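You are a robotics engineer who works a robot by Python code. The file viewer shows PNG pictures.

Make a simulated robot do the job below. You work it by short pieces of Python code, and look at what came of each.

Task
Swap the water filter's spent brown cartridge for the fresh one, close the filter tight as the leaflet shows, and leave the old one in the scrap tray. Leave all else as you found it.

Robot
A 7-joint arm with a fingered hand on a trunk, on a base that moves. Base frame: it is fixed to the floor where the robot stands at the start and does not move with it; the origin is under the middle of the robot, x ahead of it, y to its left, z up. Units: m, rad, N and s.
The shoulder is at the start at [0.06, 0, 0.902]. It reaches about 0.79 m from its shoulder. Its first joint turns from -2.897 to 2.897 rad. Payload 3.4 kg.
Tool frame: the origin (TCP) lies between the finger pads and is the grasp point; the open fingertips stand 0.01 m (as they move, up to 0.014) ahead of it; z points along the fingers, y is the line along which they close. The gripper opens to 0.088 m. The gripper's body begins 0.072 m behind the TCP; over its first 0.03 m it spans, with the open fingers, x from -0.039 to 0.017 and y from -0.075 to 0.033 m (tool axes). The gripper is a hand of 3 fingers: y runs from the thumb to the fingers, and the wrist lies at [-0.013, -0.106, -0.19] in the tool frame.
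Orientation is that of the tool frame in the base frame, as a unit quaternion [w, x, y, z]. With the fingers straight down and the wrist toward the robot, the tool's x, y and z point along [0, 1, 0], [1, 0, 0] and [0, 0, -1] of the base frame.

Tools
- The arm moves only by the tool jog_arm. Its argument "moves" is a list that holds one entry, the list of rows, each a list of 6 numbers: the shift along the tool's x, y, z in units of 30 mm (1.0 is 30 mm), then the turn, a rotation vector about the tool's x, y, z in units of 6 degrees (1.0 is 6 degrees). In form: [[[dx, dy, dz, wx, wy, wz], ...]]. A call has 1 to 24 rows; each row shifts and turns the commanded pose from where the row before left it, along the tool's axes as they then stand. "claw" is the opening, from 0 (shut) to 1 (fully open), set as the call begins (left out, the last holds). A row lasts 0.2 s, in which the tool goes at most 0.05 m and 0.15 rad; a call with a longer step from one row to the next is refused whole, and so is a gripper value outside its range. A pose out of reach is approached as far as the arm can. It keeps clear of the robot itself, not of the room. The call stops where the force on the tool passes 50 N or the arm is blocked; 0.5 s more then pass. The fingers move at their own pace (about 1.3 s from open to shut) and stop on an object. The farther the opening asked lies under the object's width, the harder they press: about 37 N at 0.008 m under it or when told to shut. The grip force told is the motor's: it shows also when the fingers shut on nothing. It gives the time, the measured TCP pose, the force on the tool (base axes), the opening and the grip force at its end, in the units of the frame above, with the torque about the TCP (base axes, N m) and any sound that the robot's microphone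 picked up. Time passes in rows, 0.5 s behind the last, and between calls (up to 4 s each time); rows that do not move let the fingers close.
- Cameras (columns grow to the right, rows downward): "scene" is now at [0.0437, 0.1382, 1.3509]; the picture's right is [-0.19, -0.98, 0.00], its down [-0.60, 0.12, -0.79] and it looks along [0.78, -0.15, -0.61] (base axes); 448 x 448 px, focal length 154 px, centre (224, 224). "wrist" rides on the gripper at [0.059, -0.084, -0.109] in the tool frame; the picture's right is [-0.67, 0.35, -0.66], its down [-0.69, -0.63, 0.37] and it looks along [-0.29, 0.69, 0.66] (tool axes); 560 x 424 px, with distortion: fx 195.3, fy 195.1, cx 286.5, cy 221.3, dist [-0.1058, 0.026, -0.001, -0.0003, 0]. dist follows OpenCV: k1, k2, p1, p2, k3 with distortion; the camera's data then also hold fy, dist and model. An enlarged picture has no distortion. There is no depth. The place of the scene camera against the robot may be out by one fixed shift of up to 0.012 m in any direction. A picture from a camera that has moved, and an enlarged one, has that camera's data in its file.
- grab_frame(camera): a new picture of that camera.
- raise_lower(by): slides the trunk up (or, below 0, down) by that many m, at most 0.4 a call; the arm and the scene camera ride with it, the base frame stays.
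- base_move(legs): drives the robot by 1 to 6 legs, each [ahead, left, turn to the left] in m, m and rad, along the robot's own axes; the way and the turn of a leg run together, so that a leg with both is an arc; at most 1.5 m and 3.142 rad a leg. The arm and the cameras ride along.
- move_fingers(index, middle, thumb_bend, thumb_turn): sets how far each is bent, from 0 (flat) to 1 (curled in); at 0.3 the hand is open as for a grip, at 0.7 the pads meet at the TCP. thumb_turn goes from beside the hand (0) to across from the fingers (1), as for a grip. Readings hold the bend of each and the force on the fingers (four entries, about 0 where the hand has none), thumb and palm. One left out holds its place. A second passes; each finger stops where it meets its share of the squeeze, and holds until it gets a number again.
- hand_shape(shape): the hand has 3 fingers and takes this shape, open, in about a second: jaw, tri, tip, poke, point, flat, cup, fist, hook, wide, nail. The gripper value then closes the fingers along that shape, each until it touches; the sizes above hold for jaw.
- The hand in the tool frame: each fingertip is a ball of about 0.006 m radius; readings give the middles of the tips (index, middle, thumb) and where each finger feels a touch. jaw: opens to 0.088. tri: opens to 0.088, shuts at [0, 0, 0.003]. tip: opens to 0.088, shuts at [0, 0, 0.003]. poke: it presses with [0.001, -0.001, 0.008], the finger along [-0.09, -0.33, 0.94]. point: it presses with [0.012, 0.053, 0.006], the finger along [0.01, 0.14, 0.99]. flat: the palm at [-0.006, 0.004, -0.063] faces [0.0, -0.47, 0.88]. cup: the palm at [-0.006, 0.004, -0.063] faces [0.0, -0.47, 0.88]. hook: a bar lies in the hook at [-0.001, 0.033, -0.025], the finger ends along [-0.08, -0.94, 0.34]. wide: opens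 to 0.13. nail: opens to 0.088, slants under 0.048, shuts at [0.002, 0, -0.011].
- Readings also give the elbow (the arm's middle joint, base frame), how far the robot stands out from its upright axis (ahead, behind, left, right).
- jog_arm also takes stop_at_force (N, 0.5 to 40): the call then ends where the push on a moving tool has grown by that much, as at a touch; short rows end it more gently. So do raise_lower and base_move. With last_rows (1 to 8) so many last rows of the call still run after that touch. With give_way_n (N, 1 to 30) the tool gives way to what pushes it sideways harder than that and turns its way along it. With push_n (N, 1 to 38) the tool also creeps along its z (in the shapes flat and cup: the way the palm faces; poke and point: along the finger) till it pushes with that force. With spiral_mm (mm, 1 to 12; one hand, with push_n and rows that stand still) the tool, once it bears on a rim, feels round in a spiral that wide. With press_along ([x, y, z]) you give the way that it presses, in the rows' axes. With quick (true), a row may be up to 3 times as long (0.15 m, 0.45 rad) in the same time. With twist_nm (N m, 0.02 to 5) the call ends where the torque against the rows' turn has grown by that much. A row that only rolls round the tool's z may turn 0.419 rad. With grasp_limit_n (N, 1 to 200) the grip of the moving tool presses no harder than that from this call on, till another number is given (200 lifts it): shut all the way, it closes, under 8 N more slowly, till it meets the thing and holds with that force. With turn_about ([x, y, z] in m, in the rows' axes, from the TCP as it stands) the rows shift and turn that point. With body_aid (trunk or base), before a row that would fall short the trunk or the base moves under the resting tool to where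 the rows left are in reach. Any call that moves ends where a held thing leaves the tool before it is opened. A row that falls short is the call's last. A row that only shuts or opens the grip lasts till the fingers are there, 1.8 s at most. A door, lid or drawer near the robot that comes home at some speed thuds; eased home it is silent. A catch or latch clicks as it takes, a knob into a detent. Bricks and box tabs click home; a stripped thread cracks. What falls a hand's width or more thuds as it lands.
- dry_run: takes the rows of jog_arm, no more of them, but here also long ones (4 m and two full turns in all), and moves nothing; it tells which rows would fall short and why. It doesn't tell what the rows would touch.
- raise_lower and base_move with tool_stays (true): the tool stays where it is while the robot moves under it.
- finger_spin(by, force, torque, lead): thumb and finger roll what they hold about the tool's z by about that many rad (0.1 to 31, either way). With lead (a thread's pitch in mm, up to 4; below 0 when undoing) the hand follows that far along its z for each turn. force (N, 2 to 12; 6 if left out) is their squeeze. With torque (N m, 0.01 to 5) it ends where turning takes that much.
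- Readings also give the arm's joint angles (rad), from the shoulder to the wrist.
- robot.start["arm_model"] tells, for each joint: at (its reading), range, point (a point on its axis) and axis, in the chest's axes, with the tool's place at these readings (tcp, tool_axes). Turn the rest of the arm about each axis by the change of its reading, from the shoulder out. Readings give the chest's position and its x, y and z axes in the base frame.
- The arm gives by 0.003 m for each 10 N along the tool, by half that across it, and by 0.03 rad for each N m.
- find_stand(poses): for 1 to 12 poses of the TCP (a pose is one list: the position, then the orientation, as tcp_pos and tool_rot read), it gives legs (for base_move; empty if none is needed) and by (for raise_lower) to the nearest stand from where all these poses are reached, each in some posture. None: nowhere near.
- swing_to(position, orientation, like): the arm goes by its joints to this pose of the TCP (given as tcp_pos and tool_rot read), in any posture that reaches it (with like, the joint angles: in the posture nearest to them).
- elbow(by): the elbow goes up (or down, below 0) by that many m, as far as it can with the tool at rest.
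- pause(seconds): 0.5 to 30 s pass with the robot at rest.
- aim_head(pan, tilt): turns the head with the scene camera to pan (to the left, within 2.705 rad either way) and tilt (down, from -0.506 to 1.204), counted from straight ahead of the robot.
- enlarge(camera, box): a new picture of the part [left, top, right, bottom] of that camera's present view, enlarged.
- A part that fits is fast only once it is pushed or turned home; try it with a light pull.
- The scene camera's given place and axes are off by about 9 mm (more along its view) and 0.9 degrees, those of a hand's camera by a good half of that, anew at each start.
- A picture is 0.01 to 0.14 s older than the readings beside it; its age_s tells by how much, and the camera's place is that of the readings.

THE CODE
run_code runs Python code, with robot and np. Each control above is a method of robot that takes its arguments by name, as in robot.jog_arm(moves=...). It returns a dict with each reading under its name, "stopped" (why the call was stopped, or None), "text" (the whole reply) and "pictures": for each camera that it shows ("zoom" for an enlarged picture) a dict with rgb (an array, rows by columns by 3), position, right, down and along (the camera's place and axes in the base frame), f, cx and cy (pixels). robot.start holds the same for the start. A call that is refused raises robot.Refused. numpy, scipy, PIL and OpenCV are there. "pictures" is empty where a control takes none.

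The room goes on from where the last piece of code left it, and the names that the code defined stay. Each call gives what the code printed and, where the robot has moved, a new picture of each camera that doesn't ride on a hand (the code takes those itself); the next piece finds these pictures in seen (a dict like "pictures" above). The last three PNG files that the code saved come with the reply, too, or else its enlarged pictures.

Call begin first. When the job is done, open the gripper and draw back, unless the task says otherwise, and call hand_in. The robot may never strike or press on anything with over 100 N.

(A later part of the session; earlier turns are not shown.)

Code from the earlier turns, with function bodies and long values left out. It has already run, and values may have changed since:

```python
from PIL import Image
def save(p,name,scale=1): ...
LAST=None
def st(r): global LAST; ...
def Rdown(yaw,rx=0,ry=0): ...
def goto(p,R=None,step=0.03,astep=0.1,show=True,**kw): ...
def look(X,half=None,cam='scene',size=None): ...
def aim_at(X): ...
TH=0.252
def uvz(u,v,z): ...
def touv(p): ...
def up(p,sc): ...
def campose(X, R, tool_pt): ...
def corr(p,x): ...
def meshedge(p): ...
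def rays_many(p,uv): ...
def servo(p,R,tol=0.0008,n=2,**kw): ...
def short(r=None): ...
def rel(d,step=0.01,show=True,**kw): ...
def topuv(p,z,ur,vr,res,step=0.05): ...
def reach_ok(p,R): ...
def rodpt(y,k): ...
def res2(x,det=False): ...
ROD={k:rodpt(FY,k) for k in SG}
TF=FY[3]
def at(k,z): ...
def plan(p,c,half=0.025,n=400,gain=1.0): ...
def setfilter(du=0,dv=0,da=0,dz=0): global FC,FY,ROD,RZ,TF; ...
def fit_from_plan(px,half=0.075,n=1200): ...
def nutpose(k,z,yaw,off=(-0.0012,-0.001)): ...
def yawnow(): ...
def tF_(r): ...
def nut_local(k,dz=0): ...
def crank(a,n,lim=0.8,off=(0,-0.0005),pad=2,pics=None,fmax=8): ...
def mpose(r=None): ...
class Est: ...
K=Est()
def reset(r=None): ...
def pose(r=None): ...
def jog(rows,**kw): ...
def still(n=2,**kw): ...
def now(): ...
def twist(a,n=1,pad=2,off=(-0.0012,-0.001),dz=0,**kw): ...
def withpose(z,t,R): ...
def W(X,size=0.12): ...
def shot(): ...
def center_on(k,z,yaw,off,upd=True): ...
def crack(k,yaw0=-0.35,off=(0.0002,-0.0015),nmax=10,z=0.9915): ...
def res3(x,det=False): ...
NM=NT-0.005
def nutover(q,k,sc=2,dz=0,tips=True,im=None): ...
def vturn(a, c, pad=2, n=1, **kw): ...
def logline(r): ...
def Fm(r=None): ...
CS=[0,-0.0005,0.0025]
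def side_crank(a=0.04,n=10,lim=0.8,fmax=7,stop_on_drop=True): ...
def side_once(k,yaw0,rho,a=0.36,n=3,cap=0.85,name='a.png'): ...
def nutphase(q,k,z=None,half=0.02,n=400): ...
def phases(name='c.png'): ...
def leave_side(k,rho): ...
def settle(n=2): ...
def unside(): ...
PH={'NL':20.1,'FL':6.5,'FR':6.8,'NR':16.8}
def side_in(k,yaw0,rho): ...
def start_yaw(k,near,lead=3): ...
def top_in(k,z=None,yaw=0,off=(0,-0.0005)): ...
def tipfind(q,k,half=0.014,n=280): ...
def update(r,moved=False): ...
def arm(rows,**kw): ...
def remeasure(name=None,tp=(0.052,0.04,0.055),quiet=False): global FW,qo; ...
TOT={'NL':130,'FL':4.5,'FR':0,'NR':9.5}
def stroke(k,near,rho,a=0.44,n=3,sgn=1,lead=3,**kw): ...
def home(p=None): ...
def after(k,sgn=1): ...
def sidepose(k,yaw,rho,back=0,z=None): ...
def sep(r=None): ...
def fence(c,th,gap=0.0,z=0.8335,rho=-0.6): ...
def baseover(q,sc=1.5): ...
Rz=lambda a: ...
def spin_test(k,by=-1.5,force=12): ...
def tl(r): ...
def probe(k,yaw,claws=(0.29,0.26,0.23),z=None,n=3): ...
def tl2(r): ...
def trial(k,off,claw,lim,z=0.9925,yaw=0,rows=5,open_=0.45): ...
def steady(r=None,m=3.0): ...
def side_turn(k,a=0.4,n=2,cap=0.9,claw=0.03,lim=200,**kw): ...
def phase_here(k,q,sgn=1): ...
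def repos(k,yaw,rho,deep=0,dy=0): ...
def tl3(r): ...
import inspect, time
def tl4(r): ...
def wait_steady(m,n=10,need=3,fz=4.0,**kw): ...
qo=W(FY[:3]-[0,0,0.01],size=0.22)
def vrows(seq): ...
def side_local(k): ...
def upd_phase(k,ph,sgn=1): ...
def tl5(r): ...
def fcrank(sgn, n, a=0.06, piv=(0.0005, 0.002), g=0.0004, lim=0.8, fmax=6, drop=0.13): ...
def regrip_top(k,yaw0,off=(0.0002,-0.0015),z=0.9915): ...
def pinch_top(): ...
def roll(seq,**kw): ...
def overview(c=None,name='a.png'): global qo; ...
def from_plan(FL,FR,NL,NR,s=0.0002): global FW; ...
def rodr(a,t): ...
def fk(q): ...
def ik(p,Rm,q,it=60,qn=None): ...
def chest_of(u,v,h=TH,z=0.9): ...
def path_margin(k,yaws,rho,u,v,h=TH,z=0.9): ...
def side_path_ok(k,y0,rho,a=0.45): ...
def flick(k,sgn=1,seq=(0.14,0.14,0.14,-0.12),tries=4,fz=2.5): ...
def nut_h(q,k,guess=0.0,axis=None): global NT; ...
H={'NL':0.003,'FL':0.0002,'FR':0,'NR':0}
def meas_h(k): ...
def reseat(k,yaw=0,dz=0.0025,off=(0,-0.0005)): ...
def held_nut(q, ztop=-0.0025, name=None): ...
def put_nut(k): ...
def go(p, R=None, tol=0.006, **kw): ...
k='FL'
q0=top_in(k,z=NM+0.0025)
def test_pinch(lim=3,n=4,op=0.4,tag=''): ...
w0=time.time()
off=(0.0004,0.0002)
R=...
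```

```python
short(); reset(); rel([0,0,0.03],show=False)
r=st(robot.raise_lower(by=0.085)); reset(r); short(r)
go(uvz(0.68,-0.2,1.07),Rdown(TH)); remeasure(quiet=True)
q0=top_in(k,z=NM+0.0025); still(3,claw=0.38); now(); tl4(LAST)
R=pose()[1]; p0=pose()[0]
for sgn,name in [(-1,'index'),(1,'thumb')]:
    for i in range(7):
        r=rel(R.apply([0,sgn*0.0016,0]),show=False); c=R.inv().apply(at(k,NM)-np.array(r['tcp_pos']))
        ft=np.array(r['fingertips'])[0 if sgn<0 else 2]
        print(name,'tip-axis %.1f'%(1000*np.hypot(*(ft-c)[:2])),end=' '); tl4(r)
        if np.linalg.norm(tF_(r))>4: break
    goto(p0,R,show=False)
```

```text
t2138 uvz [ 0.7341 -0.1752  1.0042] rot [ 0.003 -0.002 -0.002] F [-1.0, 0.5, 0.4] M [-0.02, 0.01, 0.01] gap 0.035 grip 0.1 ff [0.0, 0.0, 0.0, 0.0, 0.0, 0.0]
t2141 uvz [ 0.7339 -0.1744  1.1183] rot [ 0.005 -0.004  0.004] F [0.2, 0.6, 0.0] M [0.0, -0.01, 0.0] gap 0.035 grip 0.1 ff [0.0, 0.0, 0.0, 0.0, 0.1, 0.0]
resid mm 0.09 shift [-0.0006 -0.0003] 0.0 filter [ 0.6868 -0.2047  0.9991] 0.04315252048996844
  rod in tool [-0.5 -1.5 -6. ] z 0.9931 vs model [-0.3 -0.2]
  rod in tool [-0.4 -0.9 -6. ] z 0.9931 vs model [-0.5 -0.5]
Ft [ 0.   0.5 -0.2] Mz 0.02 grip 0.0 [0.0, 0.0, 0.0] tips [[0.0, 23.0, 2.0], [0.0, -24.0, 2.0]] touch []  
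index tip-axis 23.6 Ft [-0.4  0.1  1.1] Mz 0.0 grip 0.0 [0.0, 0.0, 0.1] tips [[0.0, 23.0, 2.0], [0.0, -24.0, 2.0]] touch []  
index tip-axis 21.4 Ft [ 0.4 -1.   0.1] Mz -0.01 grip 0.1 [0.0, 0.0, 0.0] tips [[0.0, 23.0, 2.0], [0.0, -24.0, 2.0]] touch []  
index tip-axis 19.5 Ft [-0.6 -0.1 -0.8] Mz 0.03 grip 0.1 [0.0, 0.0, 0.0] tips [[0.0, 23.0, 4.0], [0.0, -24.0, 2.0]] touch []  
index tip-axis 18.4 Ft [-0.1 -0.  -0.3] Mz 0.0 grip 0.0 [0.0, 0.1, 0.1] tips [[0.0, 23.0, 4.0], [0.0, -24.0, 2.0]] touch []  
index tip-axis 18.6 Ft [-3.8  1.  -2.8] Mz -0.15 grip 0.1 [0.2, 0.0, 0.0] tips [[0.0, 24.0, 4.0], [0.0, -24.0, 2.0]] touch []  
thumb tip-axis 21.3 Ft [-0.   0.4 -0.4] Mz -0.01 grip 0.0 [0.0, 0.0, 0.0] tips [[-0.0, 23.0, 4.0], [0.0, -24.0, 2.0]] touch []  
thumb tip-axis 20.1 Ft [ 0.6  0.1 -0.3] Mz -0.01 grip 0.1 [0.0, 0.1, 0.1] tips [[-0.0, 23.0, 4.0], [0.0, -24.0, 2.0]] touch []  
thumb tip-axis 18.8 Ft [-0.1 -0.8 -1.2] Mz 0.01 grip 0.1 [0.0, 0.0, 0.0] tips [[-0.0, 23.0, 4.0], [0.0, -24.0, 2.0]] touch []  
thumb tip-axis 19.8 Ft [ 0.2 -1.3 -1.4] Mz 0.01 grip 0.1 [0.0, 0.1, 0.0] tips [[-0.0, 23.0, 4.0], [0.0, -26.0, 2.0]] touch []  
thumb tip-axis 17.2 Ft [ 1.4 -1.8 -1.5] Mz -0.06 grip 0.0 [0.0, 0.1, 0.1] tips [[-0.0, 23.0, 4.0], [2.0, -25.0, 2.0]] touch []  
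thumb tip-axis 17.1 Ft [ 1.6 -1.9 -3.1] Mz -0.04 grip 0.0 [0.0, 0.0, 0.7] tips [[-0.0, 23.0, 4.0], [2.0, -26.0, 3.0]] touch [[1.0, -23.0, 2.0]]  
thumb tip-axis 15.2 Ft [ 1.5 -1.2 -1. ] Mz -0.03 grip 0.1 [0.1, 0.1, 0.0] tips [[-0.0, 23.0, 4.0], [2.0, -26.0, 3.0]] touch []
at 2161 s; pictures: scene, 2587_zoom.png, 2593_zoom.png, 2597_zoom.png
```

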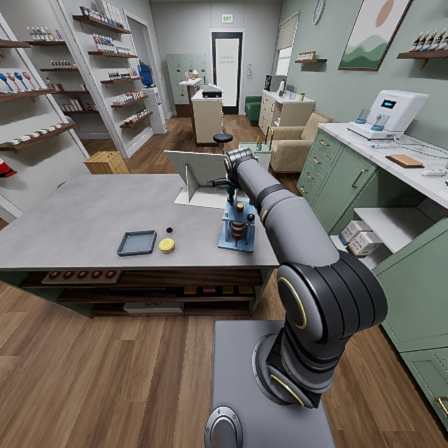

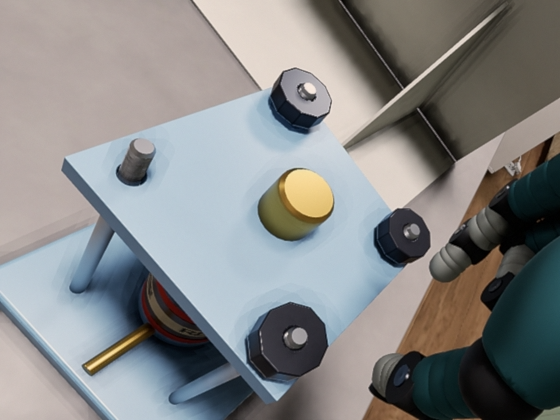

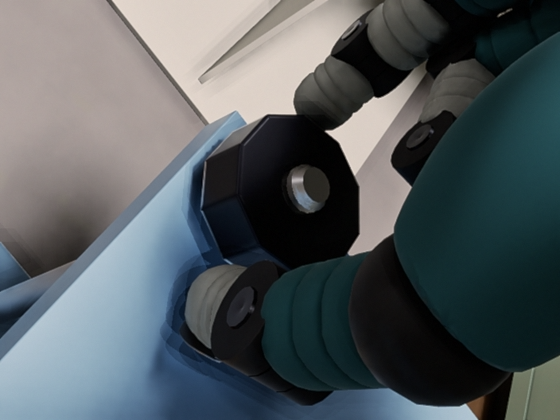

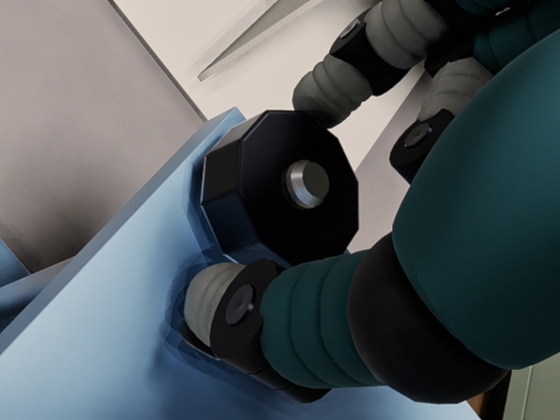

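```python
k='NR'; still(2,claw=0.45)
q0=top_in(k,z=NM+0.0025); off=(0,-0.0005); still(2,claw=0.4)
w0=time.time(); t0=LAST['time_s']
test_pinch(tag='yaw 0',n=3); print('wall/sim',(time.time()-w0)/(LAST['time_s']-t0))
for yaw,dz in [(-1.3,0.0025)]:
    p,R=nutpose(k,NM+dz+0.004,yaw,off=off); go(p,R,astep=0.15); p,R=nutpose(k,NM+dz,yaw,off=off); go(p,R)
    w0=time.time(); t0=LAST['time_s']
    test_pinch(tag='yaw %.1f dz %.4f'%(yaw,dz),n=3); print('wall/sim',(time.time()-w0)/(LAST['time_s']-t0))
p,R=nutpose(k,1.03,-1.3,off=off); go(p,R); go(p,Rdown(TH),astep=0.15)
save(W(at(k,NM),0.1),'a.png',0.6)
```

```text
rod in tool [ 1.4 -0.8 -6. ] z 0.9931 vs model [0.2 0.8]
  rod in tool [-0.2 -0.2 -6. ] z 0.9931 vs model [1.  0.2]
yaw 0 [(28, 4.6, 3.1), (29, 0.0, 0.1)] Ft [-4.5 -0.3 -5.3] touch []
wall/sim 4.979367710295393
yaw -1.3 dz 0.0025 [(29, 4.2, 3.4), (28, 0.0, 0.1), (28, 0.0, 0.1)] Ft [ 0.5  3.3 -2.3] touch []
wall/sim 4.601671403768026
at 2184 s; pictures: scene, a.png
```

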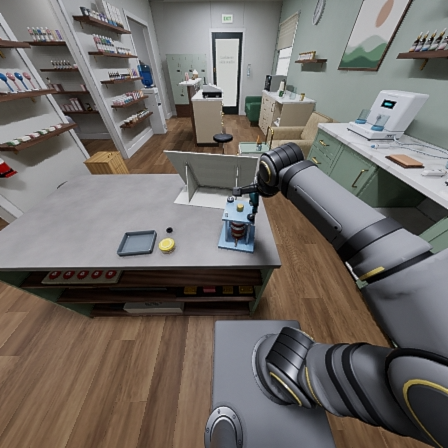

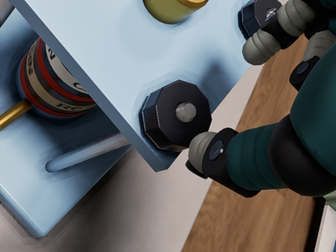

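```python
w0=time.time(); t0=LAST['time_s']; still(2); still(2); print('free air wall/sim',(time.time()-w0)/(LAST['time_s']-t0))
def quick_pinch(lim,op=0.38,n=2):
    w0=time.time(); r=still(n,claw=0,grasp_limit_n=lim); w=time.time()-w0
    print('lim',lim,'sep %.1f'%(sep()*1000),'wall %.1f'%w,end=' '); tl4(r); s=sep()
    still(2,claw=op); return s
remeasure(quiet=True); q0=top_in(k,z=NM+0.0025); still(2,claw=0.38); p0,R0=pose()
for lim in [8,3,12,5,8,20]:
    quick_pinch(lim); rel([0,0,0.002],show=False); goto(p0,R0,show=False)
save(W(at(k,NM),0.1),'a.png',0.6)
```

```text
free air wall/sim 1.0349254608154297
resid mm 0.18 shift [0.0002 0.0004] 0.001 filter [ 0.6869 -0.2046  0.9991] 0.04358913570207037
  rod in tool [-1.4  0.2 -6.1] z 0.9930 vs model [ 0.7 -1.5]
  rod in tool [ 0.2 -0.3 -6.4] z 0.9927 vs model [ 0.9 -0.9]
lim 8 sep 26.6 wall 7.0 Ft [-3.3  1.1 -3.3] Mz 0.02 grip 7.4 [0.0, 0.0, 0.1] tips [[0.0, 11.0, 4.0], [-2.0, -15.0, 2.0]] touch []  
lim 3 sep 30.4 wall 7.2 Ft [-1.9 -0.1 -2.8] Mz -0.1 grip 3.5 [4.6, 0.1, 2.2] tips [[1.0, 15.0, 4.0], [2.0, -16.0, 4.0]] touch [[0.0, 13.0, 4.0], [2.0, -14.0, 3.0]]  
lim 12 sep 28.2 wall 7.8 Ft [-2.1 -1.1 -3.6] Mz -0.15 grip 11.8 [0.0, 0.0, 0.0] tips [[1.0, 14.0, 4.0], [2.0, -14.0, 3.0]] touch []  
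lim 5 sep 28.3 wall 5.6 Ft [-2.3  0.8 -3.4] Mz 0.03 grip 4.9 [0.1, 0.1, 0.0] tips [[1.0, 12.0, 6.0], [-2.0, -16.0, 3.0]] touch []  
lim 8 sep 29.2 wall 7.5 Ft [-2.2  0.  -3.5] Mz -0.13 grip 8.4 [5.2, 0.1, 2.6] tips [[0.0, 14.0, 4.0], [2.0, -16.0, 4.0]] touch [[-1.0, 13.0, 4.0], [2.0, -14.0, 3.0]]  
lim 20 sep 25.9 wall 7.0 Ft [-1.3  0.  -3.3] Mz -0.19 grip 20.2 [19.4, 0.1, 17.5] tips [[-1.0, 12.0, 3.0], [1.0, -14.0, 2.0]] touch [[1.0, 14.0, 4.0], [2.0, -14.0, 3.0]]
at 2219 s; pictures: scene, a.png
```

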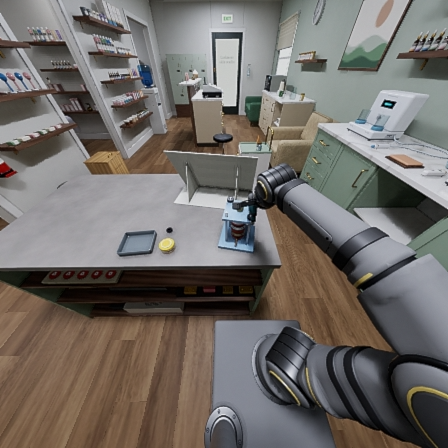

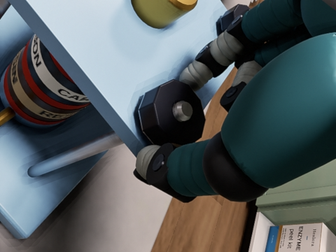

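```python
def quick5(lim,op=0.42,n=2):
    w0=time.time(); r=still(n,claw=0,grasp_limit_n=lim); w=time.time()-w0
    print('lim',lim,'wall %.1f'%w,end=' '); tl5(r); still(2,claw=op)
rel([0,0,0.03],show=False); st(robot.hand_shape(shape='tri')); still(3,claw=0.42)
p,R=nutpose(k,0.9915,0,off=(0.0002,-0.0015)); go(p,R); now()
for lim in [8,8]:
    quick5(lim); rel([0,0,0.002],show=False); goto(p,R,show=False)
rel([0,0,0.03],show=False); st(robot.hand_shape(shape='tip')); still(3,claw=0.38); go(p0,R0); print(LAST['bend'])
for b in [(0.57,0.58),(0.61,0.62)]:
    w0=time.time(); r=st(robot.move_fingers(index=b[0],middle=0.8,thumb_bend=b[1])); print('wall %.1f'%(time.time()-w0),r['bend'],end=' '); tl4(r)
still(3,claw=0.4)
```

```text
lim 8 wall 5.0 yaw 0.00 Ft [-0.2  0.4 -0.2] Mz -0.03 g 6.1 [1.8, 4.3, 5.4] tips [[7, 17, 3], [-7, 15, 4], [0, -18, 3]] touch [[6, 12, 2], [-5, 12, 4], [0, -15, 3]]  
lim 8 wall 5.2 yaw 0.00 Ft [ 0.3 -0.3 -0. ] Mz -0.01 g 8.0 [3.3, 3.5, 7.4] tips [[7, 15, 3], [-7, 16, 3], [1, -18, 3]] touch [[6, 11, 3], [-6, 13, 3], [0, -14, 3]]  
[0.55, 0.93, 0.55, 1.0]
wall 1.1 [0.56, 0.9, 0.57, 1.0] Ft [ 0.2 -0.1 -0.2] Mz 0.02 grip 0.0 [0.0, 0.0, 0.0] tips [[4.0, 22.0, 4.0], [1.0, -21.0, 3.0]] touch []  
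wall 4.6 [0.6, 0.86, 0.6, 1.0] Ft [ 1.2 -0.3 -1.9] Mz -0.01 grip 0.0 [0.0, 0.0, 0.0] tips [[5.0, 17.0, 3.0], [1.0, -16.0, 2.0]] touch []
at 2242 s; pictures: scene
```

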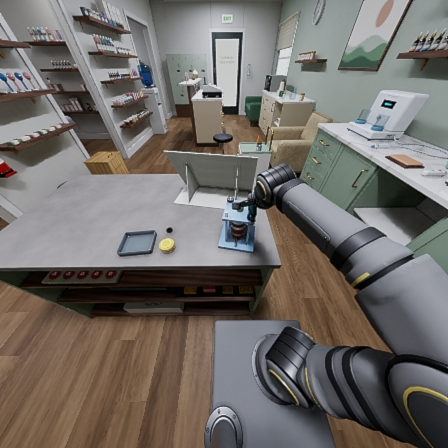

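```python
rel([0,0,0.03],show=False); st(robot.hand_shape(shape='tip')); still(3,claw=0.38)
p,R=nutpose(k,0.9912,0,off=(0,-0.0005)); go(p,R); now(); print(touv(pose()[0]))
for lim in [8,8]:
    quick_pinch(lim); rel([0,0,0.002],show=False); goto(p,R,show=False)
rel([0,0,0.03],show=False); st(robot.hand_shape(shape='tri')); still(3,claw=0.42)
p,R=nutpose(k,0.9935,0,off=(0.0002,-0.0015)); go(p,R); now(); print(touv(pose()[0]))
for lim in [8,3]:
    quick5(lim); rel([0,0,0.002],show=False); goto(p,R,show=False)
```

```text
[ 0.6376 -0.2369  0.9912]
lim 8 sep 28.0 wall 7.4 Ft [-3.4 -0.3 -4.6] Mz -0.11 grip 7.8 [8.6, 0.0, 7.8] tips [[-0.0, 14.0, 4.0], [2.0, -14.0, 3.0]] touch [[-0.0, 14.0, 4.0], [2.0, -13.0, 3.0]]  
lim 8 sep 28.2 wall 6.6 Ft [-2.3 -0.2 -1.9] Mz -0.21 grip 7.9 [8.2, 0.0, 7.3] tips [[-0.0, 13.0, 2.0], [1.0, -15.0, 3.0]] touch [[-0.0, 13.0, 3.0], [1.0, -14.0, 3.0]]  
[ 0.6387 -0.2372  0.9933]
lim 8 wall 5.7 yaw 0.00 Ft [-0.5 -0.  -2.5] Mz 0.02 g 8.2 [0.0, 0.1, 0.1] tips [[8, 10, 4], [-8, 10, 2], [0, -17, 3]] touch []  
lim 3 wall 5.2 yaw 0.00 Ft [-0.7 -0.4 -3.1] Mz -0.06 g 2.9 [2.2, 1.7, 3.6] tips [[8, 10, 4], [-8, 11, 4], [2, -17, 3]] touch [[7, 9, 4], [-4, 10, 8], [1, -16, 3]]
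at 2270 s; pictures: scene
```

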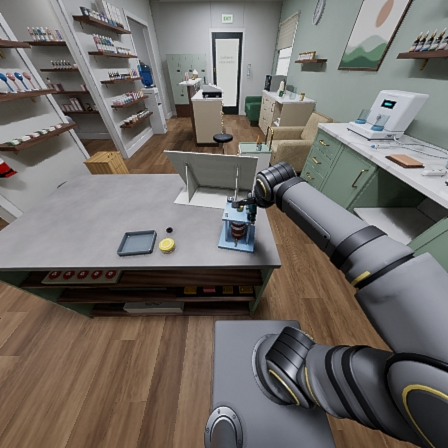

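```python
rel([0,0,0.03],show=False); st(robot.hand_shape(shape='tip')); still(3,claw=0.38)
remeasure(quiet=True); phases('c.png')
q0=top_in(k,z=NM+0.002,yaw=-0.8); still(2,claw=0.37)
res=[]
for yaw in np.arange(-0.8,0.81,0.115):
    p,R=nutpose(k,NM+0.002,yaw,off=(0,-0.0005)); goto(p+[0,0,0.002],R,astep=0.12,show=False); goto(p,R,show=False)
    r=still(2,claw=0,grasp_limit_n=6); s=sep(); f=tF_(r)
    d=(np.degrees(yaw)-(PH[k]+np.degrees(TF-TH)-18)+18)%36-18
    print('yaw %5.1f from flat centre %5.1f sep %.1f'%(np.degrees(yaw),d,s*1000),[r['finger forces'][i] for i in (0,4)],f.round(1),(np.array(r['fingertips'])[[0,2]]*1000).round(0).tolist())
    still(1,claw=0.37)
rel([0,0,0.03],show=False)
```

```text
resid mm 0.23 shift [-0.0002  0.0003] -0.0 filter [ 0.6868 -0.2045  0.9991] 0.0435056008120958
{'NL': (np.float64(33.8), np.float64(0.0132)), 'FL': (np.float64(1.1), np.float64(0.0136)), 'FR': (np.float64(5.1), np.float64(0.0134)), 'NR': (np.float64(24.4), np.float64(0.0133))}
  rod in tool [-0.6 -1.6 -6.3] z 0.9928 vs model [-1.   0.2]
  rod in tool [-0.7 -0.7 -6.5] z 0.9926 vs model [-1.1 -0.3]
  rod in tool [ 0.5 -0.8 -6.6] z 0.9926 vs model [-0.9 -0.1]
yaw -45.8 from flat centre   1.1 sep 26.5 [6.7, 7.2] [-3.5 -0.5 -2.5] [[0.0, 12.0, 4.0], [-2.0, -14.0, 3.0]]
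yaw -39.2 from flat centre   7.7 sep 28.3 [8.0, 6.3] [ 0.5  1.7 -2. ] [[1.0, 13.0, 4.0], [-1.0, -15.0, 3.0]]
yaw -32.7 from flat centre  14.3 sep 27.6 [0.0, 0.0] [-1.3  1.2 -2.6] [[0.0, 12.0, 4.0], [1.0, -15.0, 3.0]]
yaw -26.1 from flat centre -15.1 sep 27.9 [0.1, 0.0] [-2.3 -0.3 -3.5] [[0.0, 12.0, 4.0], [-0.0, -16.0, 3.0]]
yaw -19.5 from flat centre  -8.5 sep 27.5 [7.9, 6.3] [-1.9  1.3 -3.1] [[0.0, 13.0, 4.0], [-0.0, -15.0, 3.0]]
yaw -12.9 from flat centre  -1.9 sep 28.5 [6.8, 6.7] [-1.8  0.2 -3.3] [[1.0, 14.0, 4.0], [0.0, -15.0, 3.0]]
yaw  -6.3 from flat centre   4.6 sep 28.9 [6.8, 6.8] [-1.  -0.1 -1.6] [[-0.0, 15.0, 4.0], [0.0, -14.0, 3.0]]
yaw   0.3 from flat centre  11.2 sep 34.3 [7.0, 6.2] [-0.4  0.6 -0.4] [[-0.0, 16.0, 4.0], [0.0, -19.0, 3.0]]
yaw   6.9 from flat centre  17.8 sep 35.7 [5.7, 6.4] [ 0.5 -0.7 -0.2] [[-0.0, 16.0, 4.0], [-0.0, -19.0, 3.0]]
yaw  13.5 from flat centre -11.6 sep 35.8 [6.0, 7.0] [ 0.4 -0.7 -0.2] [[0.0, 17.0, 4.0], [0.0, -19.0, 3.0]]
yaw  20.1 from flat centre  -5.0 sep 34.6 [5.9, 5.9] [ 0.1 -0.3 -0. ] [[0.0, 16.0, 4.0], [0.0, -18.0, 3.0]]
yaw  26.6 from flat centre   1.6 sep 35.5 [6.7, 6.0] [ 0.   0.6 -0.1] [[-0.0, 17.0, 4.0], [-0.0, -19.0, 3.0]]
yaw  33.2 from flat centre   8.2 sep 36.1 [4.6, 5.7] [-0.  -0.9 -0.3] [[1.0, 18.0, 3.0], [1.0, -18.0, 2.0]]
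yaw  39.8 from flat centre  14.8 sep 35.6 [4.3, 4.6] [ 0.1 -0.3 -0.3] [[1.0, 18.0, 3.0], [-0.0, -18.0, 2.0]]
at 2349 s; pictures: scene, c.png
```

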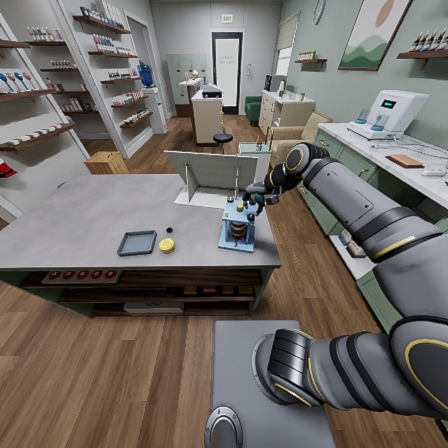

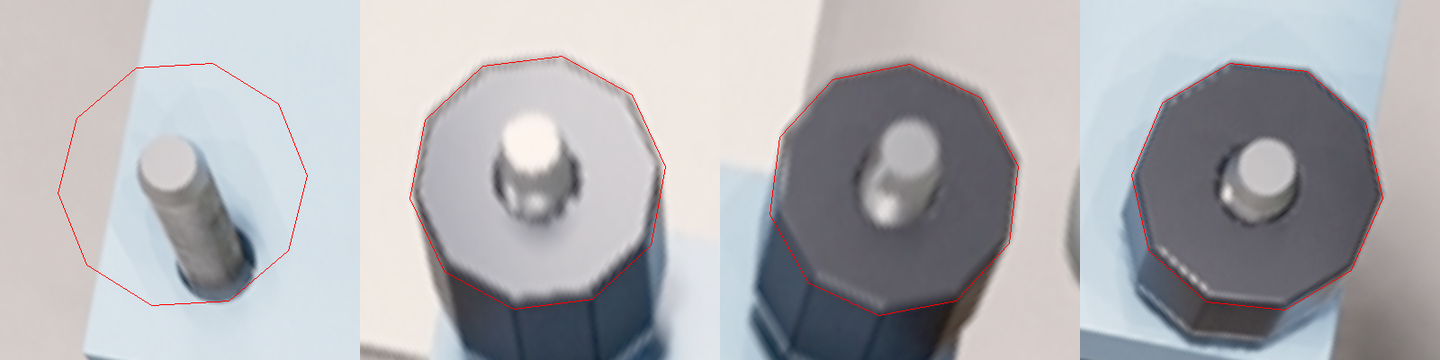

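```python
PH['NR']=25.0; TOT['NR']=18.5
def scan(k,yaws,dz=0.002,off=(0,-0.0005)):
    for yaw in yaws:
        p,R=nutpose(k,NM+H[k]+dz,yaw,off=off); go(p+[0,0,0.003],R,astep=0.14); go(p,R)
        r=still(2,claw=0,grasp_limit_n=6); s=sep(); f=tF_(r)
        print(k,'yaw %5.1f sep %.1f'%(np.degrees(yaw),s*1000),[r['finger forces'][i] for i in (0,4)],f.round(1),r['joint angles'])
        still(1,claw=0.37)
p,R=nutpose(k,1.02,0.5); go(p,R)
scan(k,[0.5,-0.4,0.4,-0.4,1.0,1.5])
rel([0,0,0.03],show=False)
```

```text
NR yaw  28.6 sep 35.3 [5.8, 5.4] [ 0.1  0.4 -0.1] [-0.955, -0.389, -0.728, 1.881, -0.077, 0.935, -0.297]
NR yaw -22.9 sep 35.4 [5.6, 4.7] [-0.2  0.7 -0.2] [-0.555, -0.269, -0.175, 1.88, -0.548, 1.093, 0.916]
NR yaw  22.9 sep 35.3 [5.2, 4.4] [-0.2  0.7 -0.3] [-0.864, -0.382, -0.628, 1.902, -0.126, 0.915, -0.159]
NR yaw -22.9 sep 36.4 [6.4, 4.4] [0.1 0.9 0.1] [-0.534, -0.272, -0.159, 1.885, -0.536, 1.086, 0.909]
NR yaw  57.3 sep 35.9 [5.4, 5.6] [ 0.1 -0.1 -0.2] [-1.299, -0.346, -1.14, 1.73, 0.199, 1.14, -0.937]
NR yaw  85.9 sep 35.2 [5.4, 4.6] [-0.1  0.2 -0.1] [-1.841, -0.445, -1.592, 1.515, 0.18, 1.426, -1.307]
at 2382 s; pictures: scene
```

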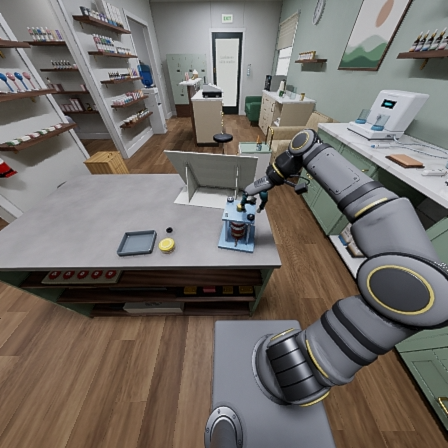

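```python
go(at('NR',1.035),Rdown(TH),astep=0.14)
for k_ in ['FR','FL']:
    p,R=nutpose(k_,1.03,0); go(p,R); now(); scan(k_,[0,0.01]); rel([0,0,0.04],show=False)
p,R=nutpose('NR',1.03,0); go(p,R); now(); scan('NR',[0]); rel([0,0,0.04],show=False)
```

```text
FR yaw   0.0 sep 35.9 [5.8, 5.9] [ 0.1 -0.2  0.1] [-0.646, -0.019, -0.541, 1.634, -0.089, 0.883, 0.131]
FR yaw   0.6 sep 35.9 [6.9, 5.3] [0.2 0.9 0.2] [-0.646, -0.023, -0.541, 1.639, -0.086, 0.88, 0.119]
FL yaw   0.0 sep 37.1 [2.2, 2.2] [ 0.1 -0.2 -0.2] [-0.721, 0.122, -0.449, 1.489, -0.152, 0.925, 0.34]
FL yaw   0.6 sep 37.5 [2.0, 3.1] [-0.1 -0.4 -0.1] [-0.714, 0.124, -0.447, 1.487, -0.133, 0.922, 0.321]
NR yaw   0.0 sep 36.5 [5.5, 5.4] [-0.1  0.1  0.2] [-0.754, -0.367, -0.428, 1.932, -0.41, 0.942, 0.438]
at 2416 s; pictures: scene
```

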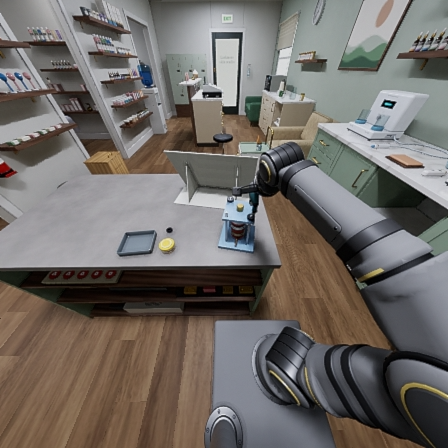

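```python
go(uvz(0.65,-0.26,1.16),Rdown(TH)); r=st(robot.raise_lower(by=0.815-LAST['chest position'][2])); reset(r); still(2,claw=0.5)
remeasure(quiet=True); phases('c.png')
def flick(k,sgn=1,seq=(0.147,0.147,0.147),tries=2,fz=2.5,**kw):
    for tr in range(tries):
        still(2,claw=0.37)
        r=still(2,claw=0.0,grasp_limit_n=7); tl4(r); f=tF_(r)
        ok=steady(m=1.5) and sep()>0.0325 and np.linalg.norm(f)<3
        if ok:
            r=still(2,claw=0.0,grasp_limit_n=18); r=still(2,claw=0.0,grasp_limit_n=200); tl4(r); f=tF_(r)
            ok=steady(m=22) and sep()>0.0305 and abs(f[2])<fz and np.linalg.norm(f)<4
        if ok:
            r=arm(vrows([sgn*a for a in seq]),turn_about=CS,**kw); tl4(r)
            if sep()<0.022: print('SLIPPED OFF'); tl4(still(3,claw=0.02,grasp_limit_n=2)); return None
            r=still(6,claw=0.5); tl4(r); return True
        still(4,claw=0.5)
        d=np.array([0,np.clip(f[1]*0.0002,-0.0005,0.0005),np.clip(f[2]*0.0001,-0.0004,0.0004)]); print('  retry',f.round(1))
        Rm=pose()[1]; rel(Rm.apply([0,0,-0.004]),show=False); rel(Rm.apply(d+[0,0,0.004]),show=False); now()
    return False
k='NR'; PH[k]=(nutphase(qo,k)[0]-np.degrees(TF-TH))%36; y0=start_yaw(k,100,2); print('yaw',np.degrees(y0))
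if side_path_ok(k,y0,-1.38):
    q0=side_in(k,y0,-1.38)
    res=flick(k,seq=(0.147,0.147,0.147,-0.08)); print(res); now()
    q=W(at(k,NM),0.07); Image.fromarray(np.hstack([nutover(q_,k,1.0) for q_ in (q0,q)])).save('a.png')
    if res: after(k)
```

```text
resid mm 0.14 shift [ 0.0006 -0.0003] 0.002 filter [ 0.6869 -0.2045  0.9991] 0.04399917869712544
{'NL': (np.float64(6.3), np.float64(0.0124)), 'FL': (np.float64(0.9), np.float64(0.0136)), 'FR': (np.float64(3.5), np.float64(0.0134)), 'NR': (np.float64(13.9), np.float64(0.0133))}
yaw 94.01150394765781
12 every row is in reach
t2440 uvz [ 0.6349 -0.2365  0.9917] rot [-1.114 -1.038 -1.349] F [-0.4, 0.0, 0.9] M [-0.02, 0.01, 0.0] gap 0.0423 grip 0.1 ff [0.1, 0.1, 0.0, 0.1, 0.1, 0.0]
   >> mean force: [0.04, -0.41, 0.14]
Ft [-0.2  0.2 -0.1] Mz -0.02 grip 7.4 [6.9, 0.0, 6.6] tips [[0.0, 16.0, 3.0], [-1.0, -19.0, 4.0]] touch [[1.0, 13.0, 3.0], [-0.0, -16.0, 4.0]]  
Ft [-0.1 -1.4  0. ] Mz -0.09 grip 36.4 [33.1, 0.0, 35.8] tips [[-0.0, 16.0, 3.0], [-1.0, -16.0, 2.0]] touch [[0.0, 14.0, 3.0], [-0.0, -14.0, 3.0]]  
Ft [-3.5 -4.2 -2.5] Mz -0.15 grip 36.8 [33.2, 0.0, 31.8] tips [[-1.0, 14.0, 3.0], [1.0, -11.0, 1.0]] touch [[-0.0, 16.0, 4.0], [1.0, -11.0, -0.0]]  
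Ft [-5.8 -3.  -2.7] Mz -0.01 grip 0.1 [0.0, 0.1, 0.0] tips [[0.0, 28.0, 3.0], [0.0, -30.0, 2.0]] touch []  
True
   (estimate reset) [-0.0002  0.0012  0.0001]
resid mm 0.12 shift [ 0.0001 -0.0007] -0.001 filter [ 0.687  -0.2047  0.9991] 0.04384021429321854
== NR turned 32.4 total 50.9
at 2461 s; pictures: scene, a.png, c.png
```

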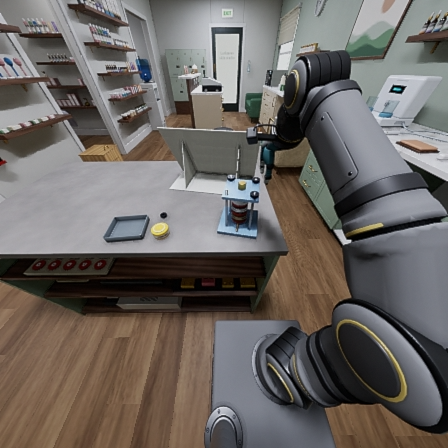

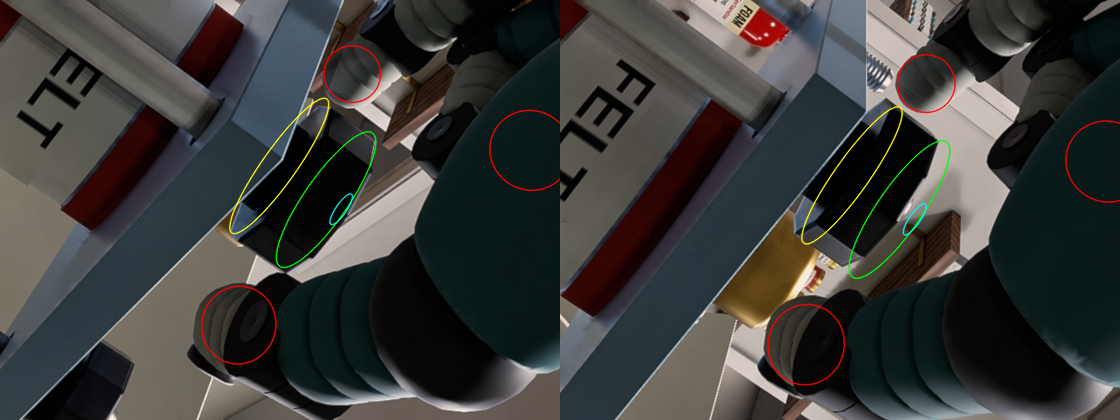

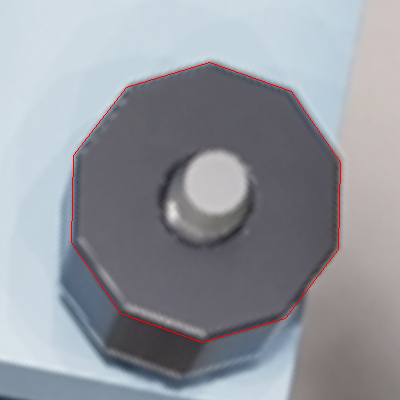

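```python
k='NR'; q0=top_in(k,z=NM+0.002,yaw=-0.2); still(2,claw=0.37)
a0=(nutphase(W(at(k,NM),0.07),k)[0]-np.degrees(TF-TH))%36
r=still(2,claw=0,grasp_limit_n=6); tl4(r)
if sep()>0.0325:
    r=still(1,claw=0,grasp_limit_n=12); tl4(r); r=roll([0.2,0.2]); tl4(r)
still(3,claw=0.42); now()
q,X,ph,o=side_local(k); print('phase',a0,'->',ph); Image.fromarray(o[3]).save('b.png')
```

```text
rod in tool [ 1.3 -1.  -6.5] z 0.9926 vs model [-0.2  1. ]
  rod in tool [-1.  -0.2 -6.7] z 0.9924 vs model [-0.2 -0.6]
  rod in tool [-1.  -0.1 -6.5] z 0.9926 vs model [ 0.  -1.5]
  rod in tool [ 0.8 -0.1 -6.7] z 0.9924 vs model [ 0.4 -0.6]
Ft [ 0.8  2.  -2.6] Mz 0.01 grip 5.7 [7.1, 0.0, 5.5] tips [[1.0, 14.0, 4.0], [-0.0, -16.0, 3.0]] touch [[1.0, 12.0, 3.0], [-0.0, -14.0, 3.0]]  
phase 9.975051604986133 -> 7.733409718538446
at 2473 s; pictures: scene, b.png
```

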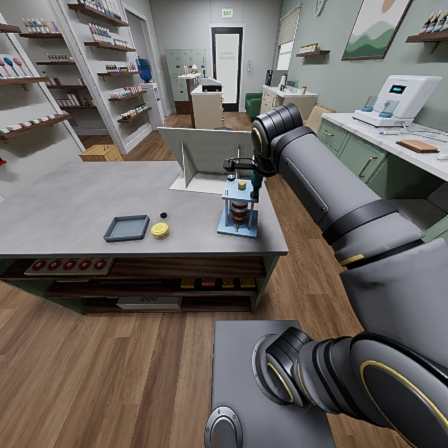

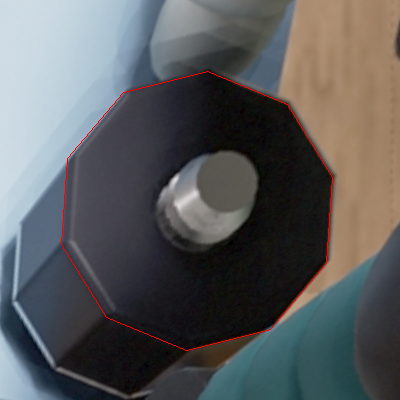

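```python
def top_stroke(k,yaw0=-0.2,seq=(0.2,0.2),lim=10,sgn=1,dz=0.002,off=(0,-0.0005)):
    p,R=nutpose(k,NM+H[k]+dz,yaw0,off=off); goto(p+[0,0,0.002],R,astep=0.14,show=False); goto(p,R,show=False)
    r=arm([[0]*6]*2+[[0,0,0,0,0,float(-sgn*a/np.radians(6))] for a in seq],claw=0,grasp_limit_n=lim); tl4(r)
    still(2,claw=0.4)
    q,X,ph,o=side_local(k); d=(sgn*(ph-PH[k])+8)%36-8; PH[k]=ph; TOT[k]+=sgn*d
    print('== turned %.1f total %.1f'%(d,TOT[k]),'rod off',(touv(X-ROD[k])*1000).round(1)[:2]); return d,o[3]
PH[k]=7.7; TOT[k]=0; still(2,claw=0.37)
ims=[top_stroke(k)[1] for i in range(2)]
Image.fromarray(np.hstack(ims)).save('b.png')
```

```text
Ft [-4.1  1.9 -2.2] Mz -0.08 grip 9.6 [12.2, 0.0, 9.8] tips [[0.0, 11.0, 4.0], [1.0, -15.0, 3.0]] touch [[-0.0, 13.0, 4.0], [1.0, -14.0, 2.0]]  
== turned 15.8 total 15.8 rod off [-0.5 -0.6]
Ft [-8.6 -0.2 -8.3] Mz -0.07 grip 9.7 [10.8, 0.0, 9.2] tips [[-0.0, 12.0, 4.0], [-4.0, -14.0, 2.0]] touch [[0.0, 12.0, 5.0], [-3.0, -13.0, 2.0]]  
== turned 24.7 total 40.5 rod off [-3.3  3.2]
at 2484 s; pictures: scene, b.png
```

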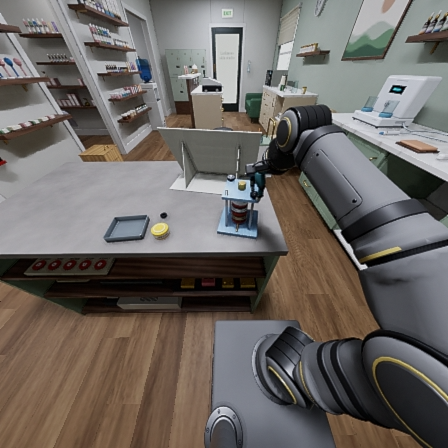

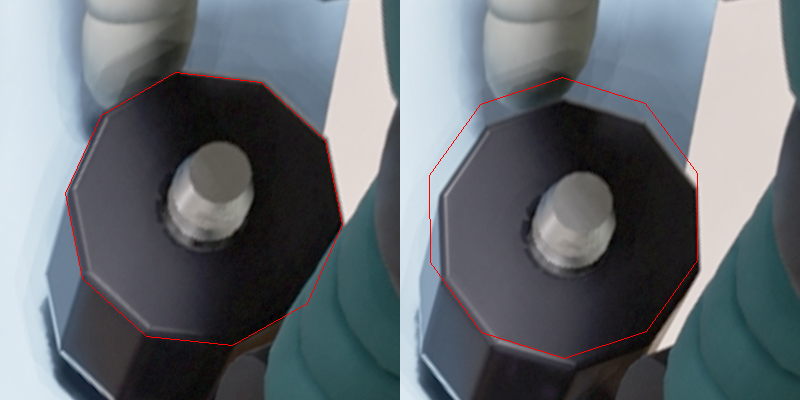

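```python
short(); still(2,claw=0.5); rel([0,0,0.035],show=False); go(at('NR',1.035),Rdown(TH)); remeasure(); phases('c.png')
PH['NR']=(nutphase(qo,'NR')[0]-np.degrees(TF-TH))%36
k='FR'; q0=top_in(k,z=NM+0.002,yaw=-0.2); still(2,claw=0.37)
PH[k]=side_local(k)[2]; print(PH[k])
ims=[top_stroke(k,lim=10)[1]]
Image.fromarray(np.hstack(ims)).save('b.png')
```

```text
t2484 uvz [ 0.6378 -0.2372  0.9927] rot [ 0.002  0.001 -0.2  ] F [0.2, 0.2, 0.3] M [-0.02, -0.02, 0.0] gap 0.0351 grip 0.1 ff [0.0, 0.1, 0.0, 0.0, 0.1, 0.0]
   >> mean force: [1.0, -1.01, 0.78]
resid mm 0.19 shift [-0.0012 -0.    ] -0.002 filter [ 0.6867 -0.2047  0.9991] 0.04334752004593504
from start [ 0.0089 -0.0299] -11.7
{'NL': (np.float64(0.1), np.float64(0.0132)), 'FL': (np.float64(1.2), np.float64(0.0136)), 'FR': (np.float64(8.2), np.float64(0.0134)), 'NR': (np.float64(13.6), np.float64(0.0133))}
  rod in tool [-0.9 -0.6 -6.4] z 0.9928 vs model [-0.1 -0.6]
  rod in tool [ 0.8 -0.7 -6.8] z 0.9923 vs model [0. 0.]
  rod in tool [-0.  -0.  -6.6] z 0.9925 vs model [ 0.3 -0.4]
6.12818669074899
Ft [-0.3  0.6 -1.5] Mz -0.13 grip 9.7 [9.3, 0.1, 8.7] tips [[0.0, 16.0, 3.0], [3.0, -18.0, 2.0]] touch [[0.0, 13.0, 4.0], [3.0, -14.0, 2.0]]  
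== turned -0.5 total -0.5 rod off [ 1.  -0.2]
at 2503 s; pictures: scene, c.png, b.png
```

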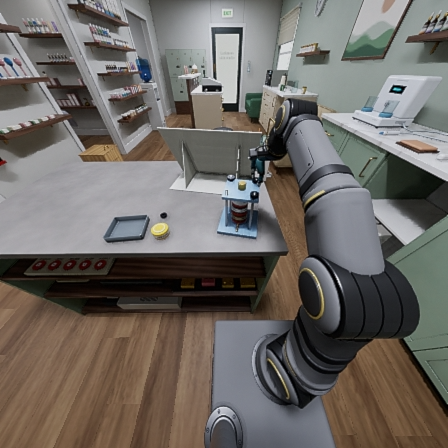

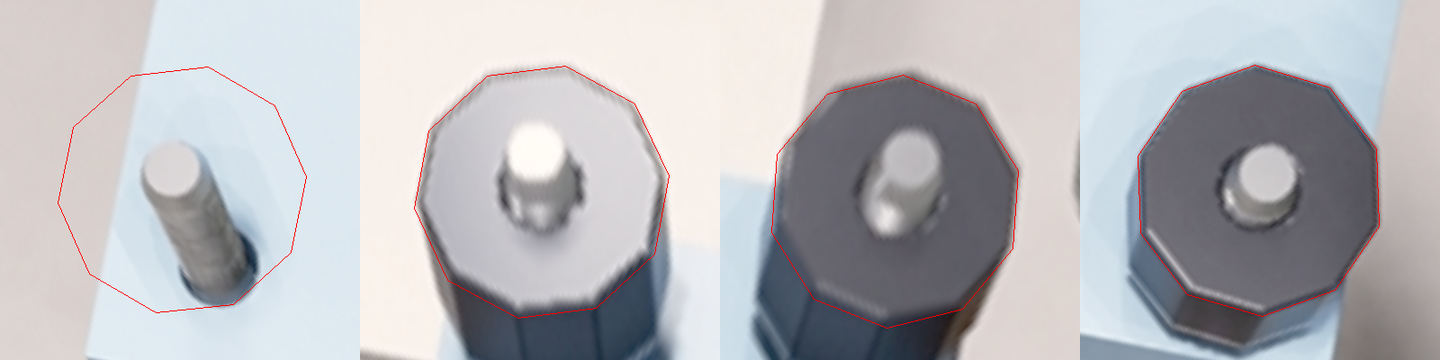

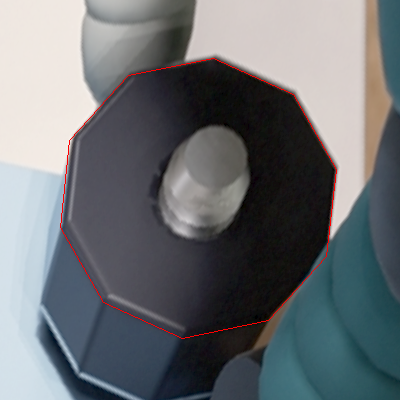

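```python
still(2,claw=0.5); rel([0,0,0.04],show=False); go(uvz(0.68,-0.28,1.05),Rdown(TH))
k='FR'; PH[k]=6.0; TOT[k]=0; y0=start_yaw(k,125,2); print('yaw',np.degrees(y0))
if side_path_ok(k,y0,-1.28):
    q0=side_in(k,y0,-1.28)
    Image.fromarray(nutover(q0,k,1.2)).save('a.png'); save(look(at(k,NM),size=0.2),'b.png',1.2); print(LAST['joint angles'])
```

```text
yaw 122.04509351369406
13 every row is in reach
t2523 uvz [ 0.717  -0.2552  0.992 ] rot [-1.329 -0.736 -1.784] F [-0.3, 1.0, 0.2] M [-0.01, 0.03, 0.01] gap 0.0422 grip 0.1 ff [0.0, 0.1, 0.1, 0.1, 0.0, 0.0]
   >> mean force: [-0.16, 0.1, 0.14]
[-1.799, -1.222, -1.098, 1.6, -0.209, 1.019, -2.262]
at 2523 s; pictures: scene, a.png, b.png
```

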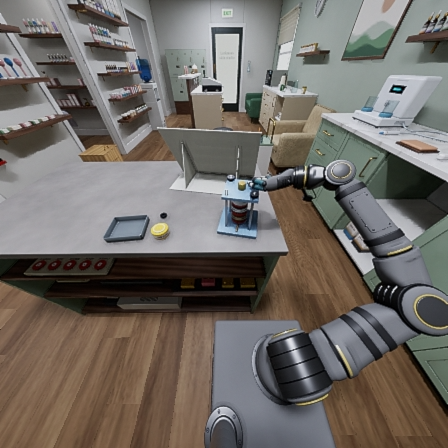

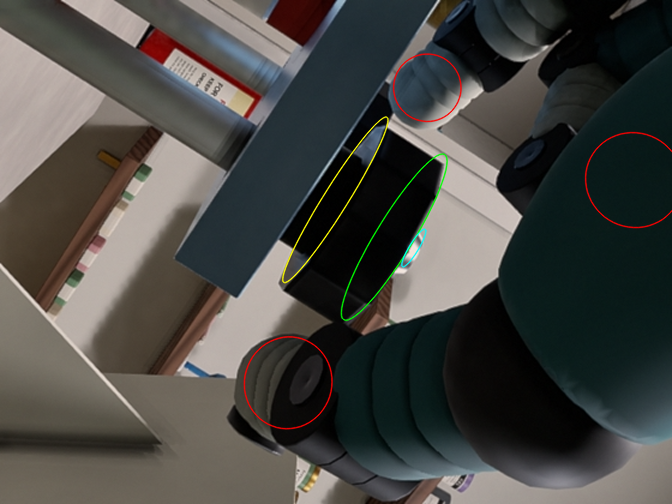

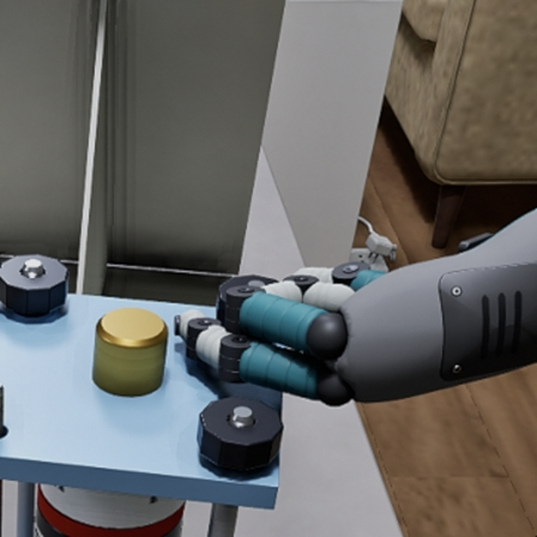

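```python
res=flick(k,seq=(0.147,0.147,0.147,-0.08)); print(res); now()
q=W(at(k,NM),0.07); Image.fromarray(np.hstack([nutover(q_,k,1.0) for q_ in (q0,q)])).save('a.png')
if res: after(k)
```

```text
Ft [ 0.3 -0.2 -0.1] Mz 0.02 grip 7.1 [6.0, 0.1, 6.7] tips [[0.0, 16.0, 3.0], [0.0, -19.0, 3.0]] touch [[0.0, 12.0, 4.0], [1.0, -15.0, 1.0]]  
Ft [-0.9 -1.   0.2] Mz 0.12 grip 37.3 [33.6, 0.1, 35.1] tips [[0.0, 14.0, 3.0], [1.0, -17.0, 2.0]] touch [[-0.0, 13.0, 2.0], [-0.0, -14.0, 2.0]]  
Ft [ 0.2 -3.7  0.7] Mz -0.32 grip 37.2 [32.2, 0.0, 35.9] tips [[-0.0, 17.0, 3.0], [1.0, -14.0, 1.0]] touch [[0.0, 16.0, 3.0], [1.0, -11.0, 2.0]]  
Ft [ 0.4 -0.2  0. ] Mz 0.01 grip 0.1 [0.0, 0.0, 0.1] tips [[-0.0, 28.0, 3.0], [-0.0, -29.0, 2.0]] touch []  
True
resid mm 0.29 shift [ 0.0003 -0.0002] -0.002 filter [ 0.6868 -0.2047  0.9991] 0.04296950086806886
== FR turned 10.2 total 10.2
at 2545 s; pictures: scene, a.png, c.png
```

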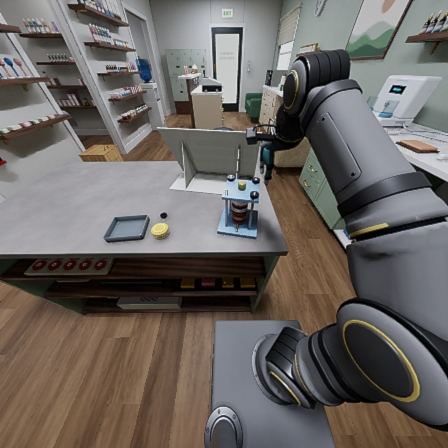

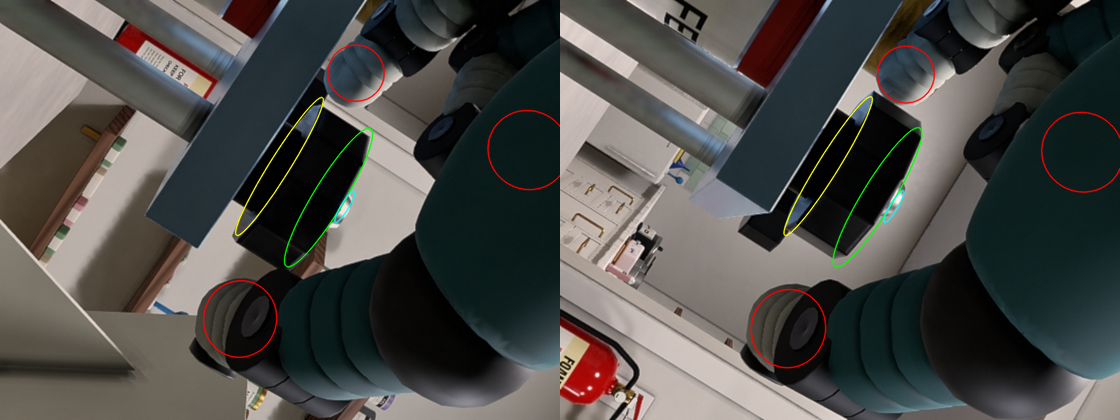

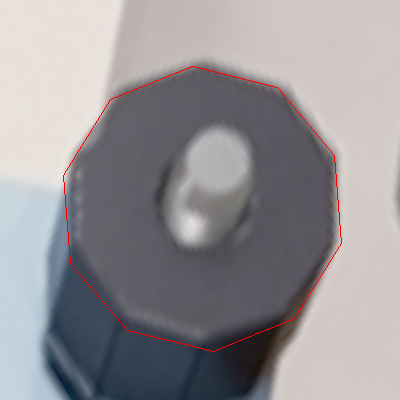

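```python
def one_stroke(k,near,rho,sgn=1,seq=(0.147,0.147,0.147,-0.08),lead=2,**kw):
    y0=start_yaw(k,near,lead*sgn); print('yaw',np.degrees(y0).round(1))
    if not side_path_ok(k,y0,rho,a=0.45*sgn): return None
    q0=side_in(k,y0,rho)
    res=flick(k,sgn=sgn,seq=seq,**kw); print(res); now()
    q=W(at(k,NM),0.07); Image.fromarray(np.hstack([nutover(q_,k,1.0) for q_ in (q0,q)])).save('a.png')
    if res is not None: return after(k,sgn)
one_stroke('FR',130,-1.28)
```

```text
yaw 132.2
14 every row is in reach
t2561 uvz [ 0.717  -0.2557  0.9921] rot [-1.432 -0.634 -1.923] F [0.3, 0.0, -0.1] M [-0.06, 0.0, 0.0] gap 0.0439 grip 0.0 ff [0.1, 0.0, 0.0, 0.0, 0.0, 0.0]
   >> mean force: [0.18, 0.52, 0.66]
Ft [-0.   0.1  0. ] Mz 0.03 grip 7.2 [5.7, 0.0, 6.0] tips [[-0.0, 16.0, 2.0], [-0.0, -20.0, 2.0]] touch [[1.0, 13.0, 2.0], [0.0, -14.0, 2.0]]  
Ft [-0.3 -0.7  0.4] Mz 0.06 grip 36.9 [33.0, 0.0, 34.7] tips [[0.0, 15.0, 4.0], [0.0, -18.0, 2.0]] touch [[0.0, 12.0, 3.0], [-0.0, -13.0, 1.0]]  
Ft [-1.3 -7.   1.3] Mz -0.14 grip 36.9 [31.2, 0.0, 37.6] tips [[0.0, 16.0, 3.0], [1.0, -15.0, 1.0]] touch [[-1.0, 15.0, 3.0], [1.0, -12.0, 2.0]]  
Ft [ 0.2 -0.6  0.2] Mz 0.01 grip 0.0 [0.0, 0.0, 0.0] tips [[-0.0, 28.0, 3.0], [-0.0, -29.0, 4.0]] touch []  
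True
resid mm 0.09 shift [-0.0005  0.0003] 0.001 filter [ 0.6867 -0.2047  0.9991] 0.043131768456782404
== FR turned 8.1 total 18.3
at 2583 s; pictures: scene, a.png, c.png
```

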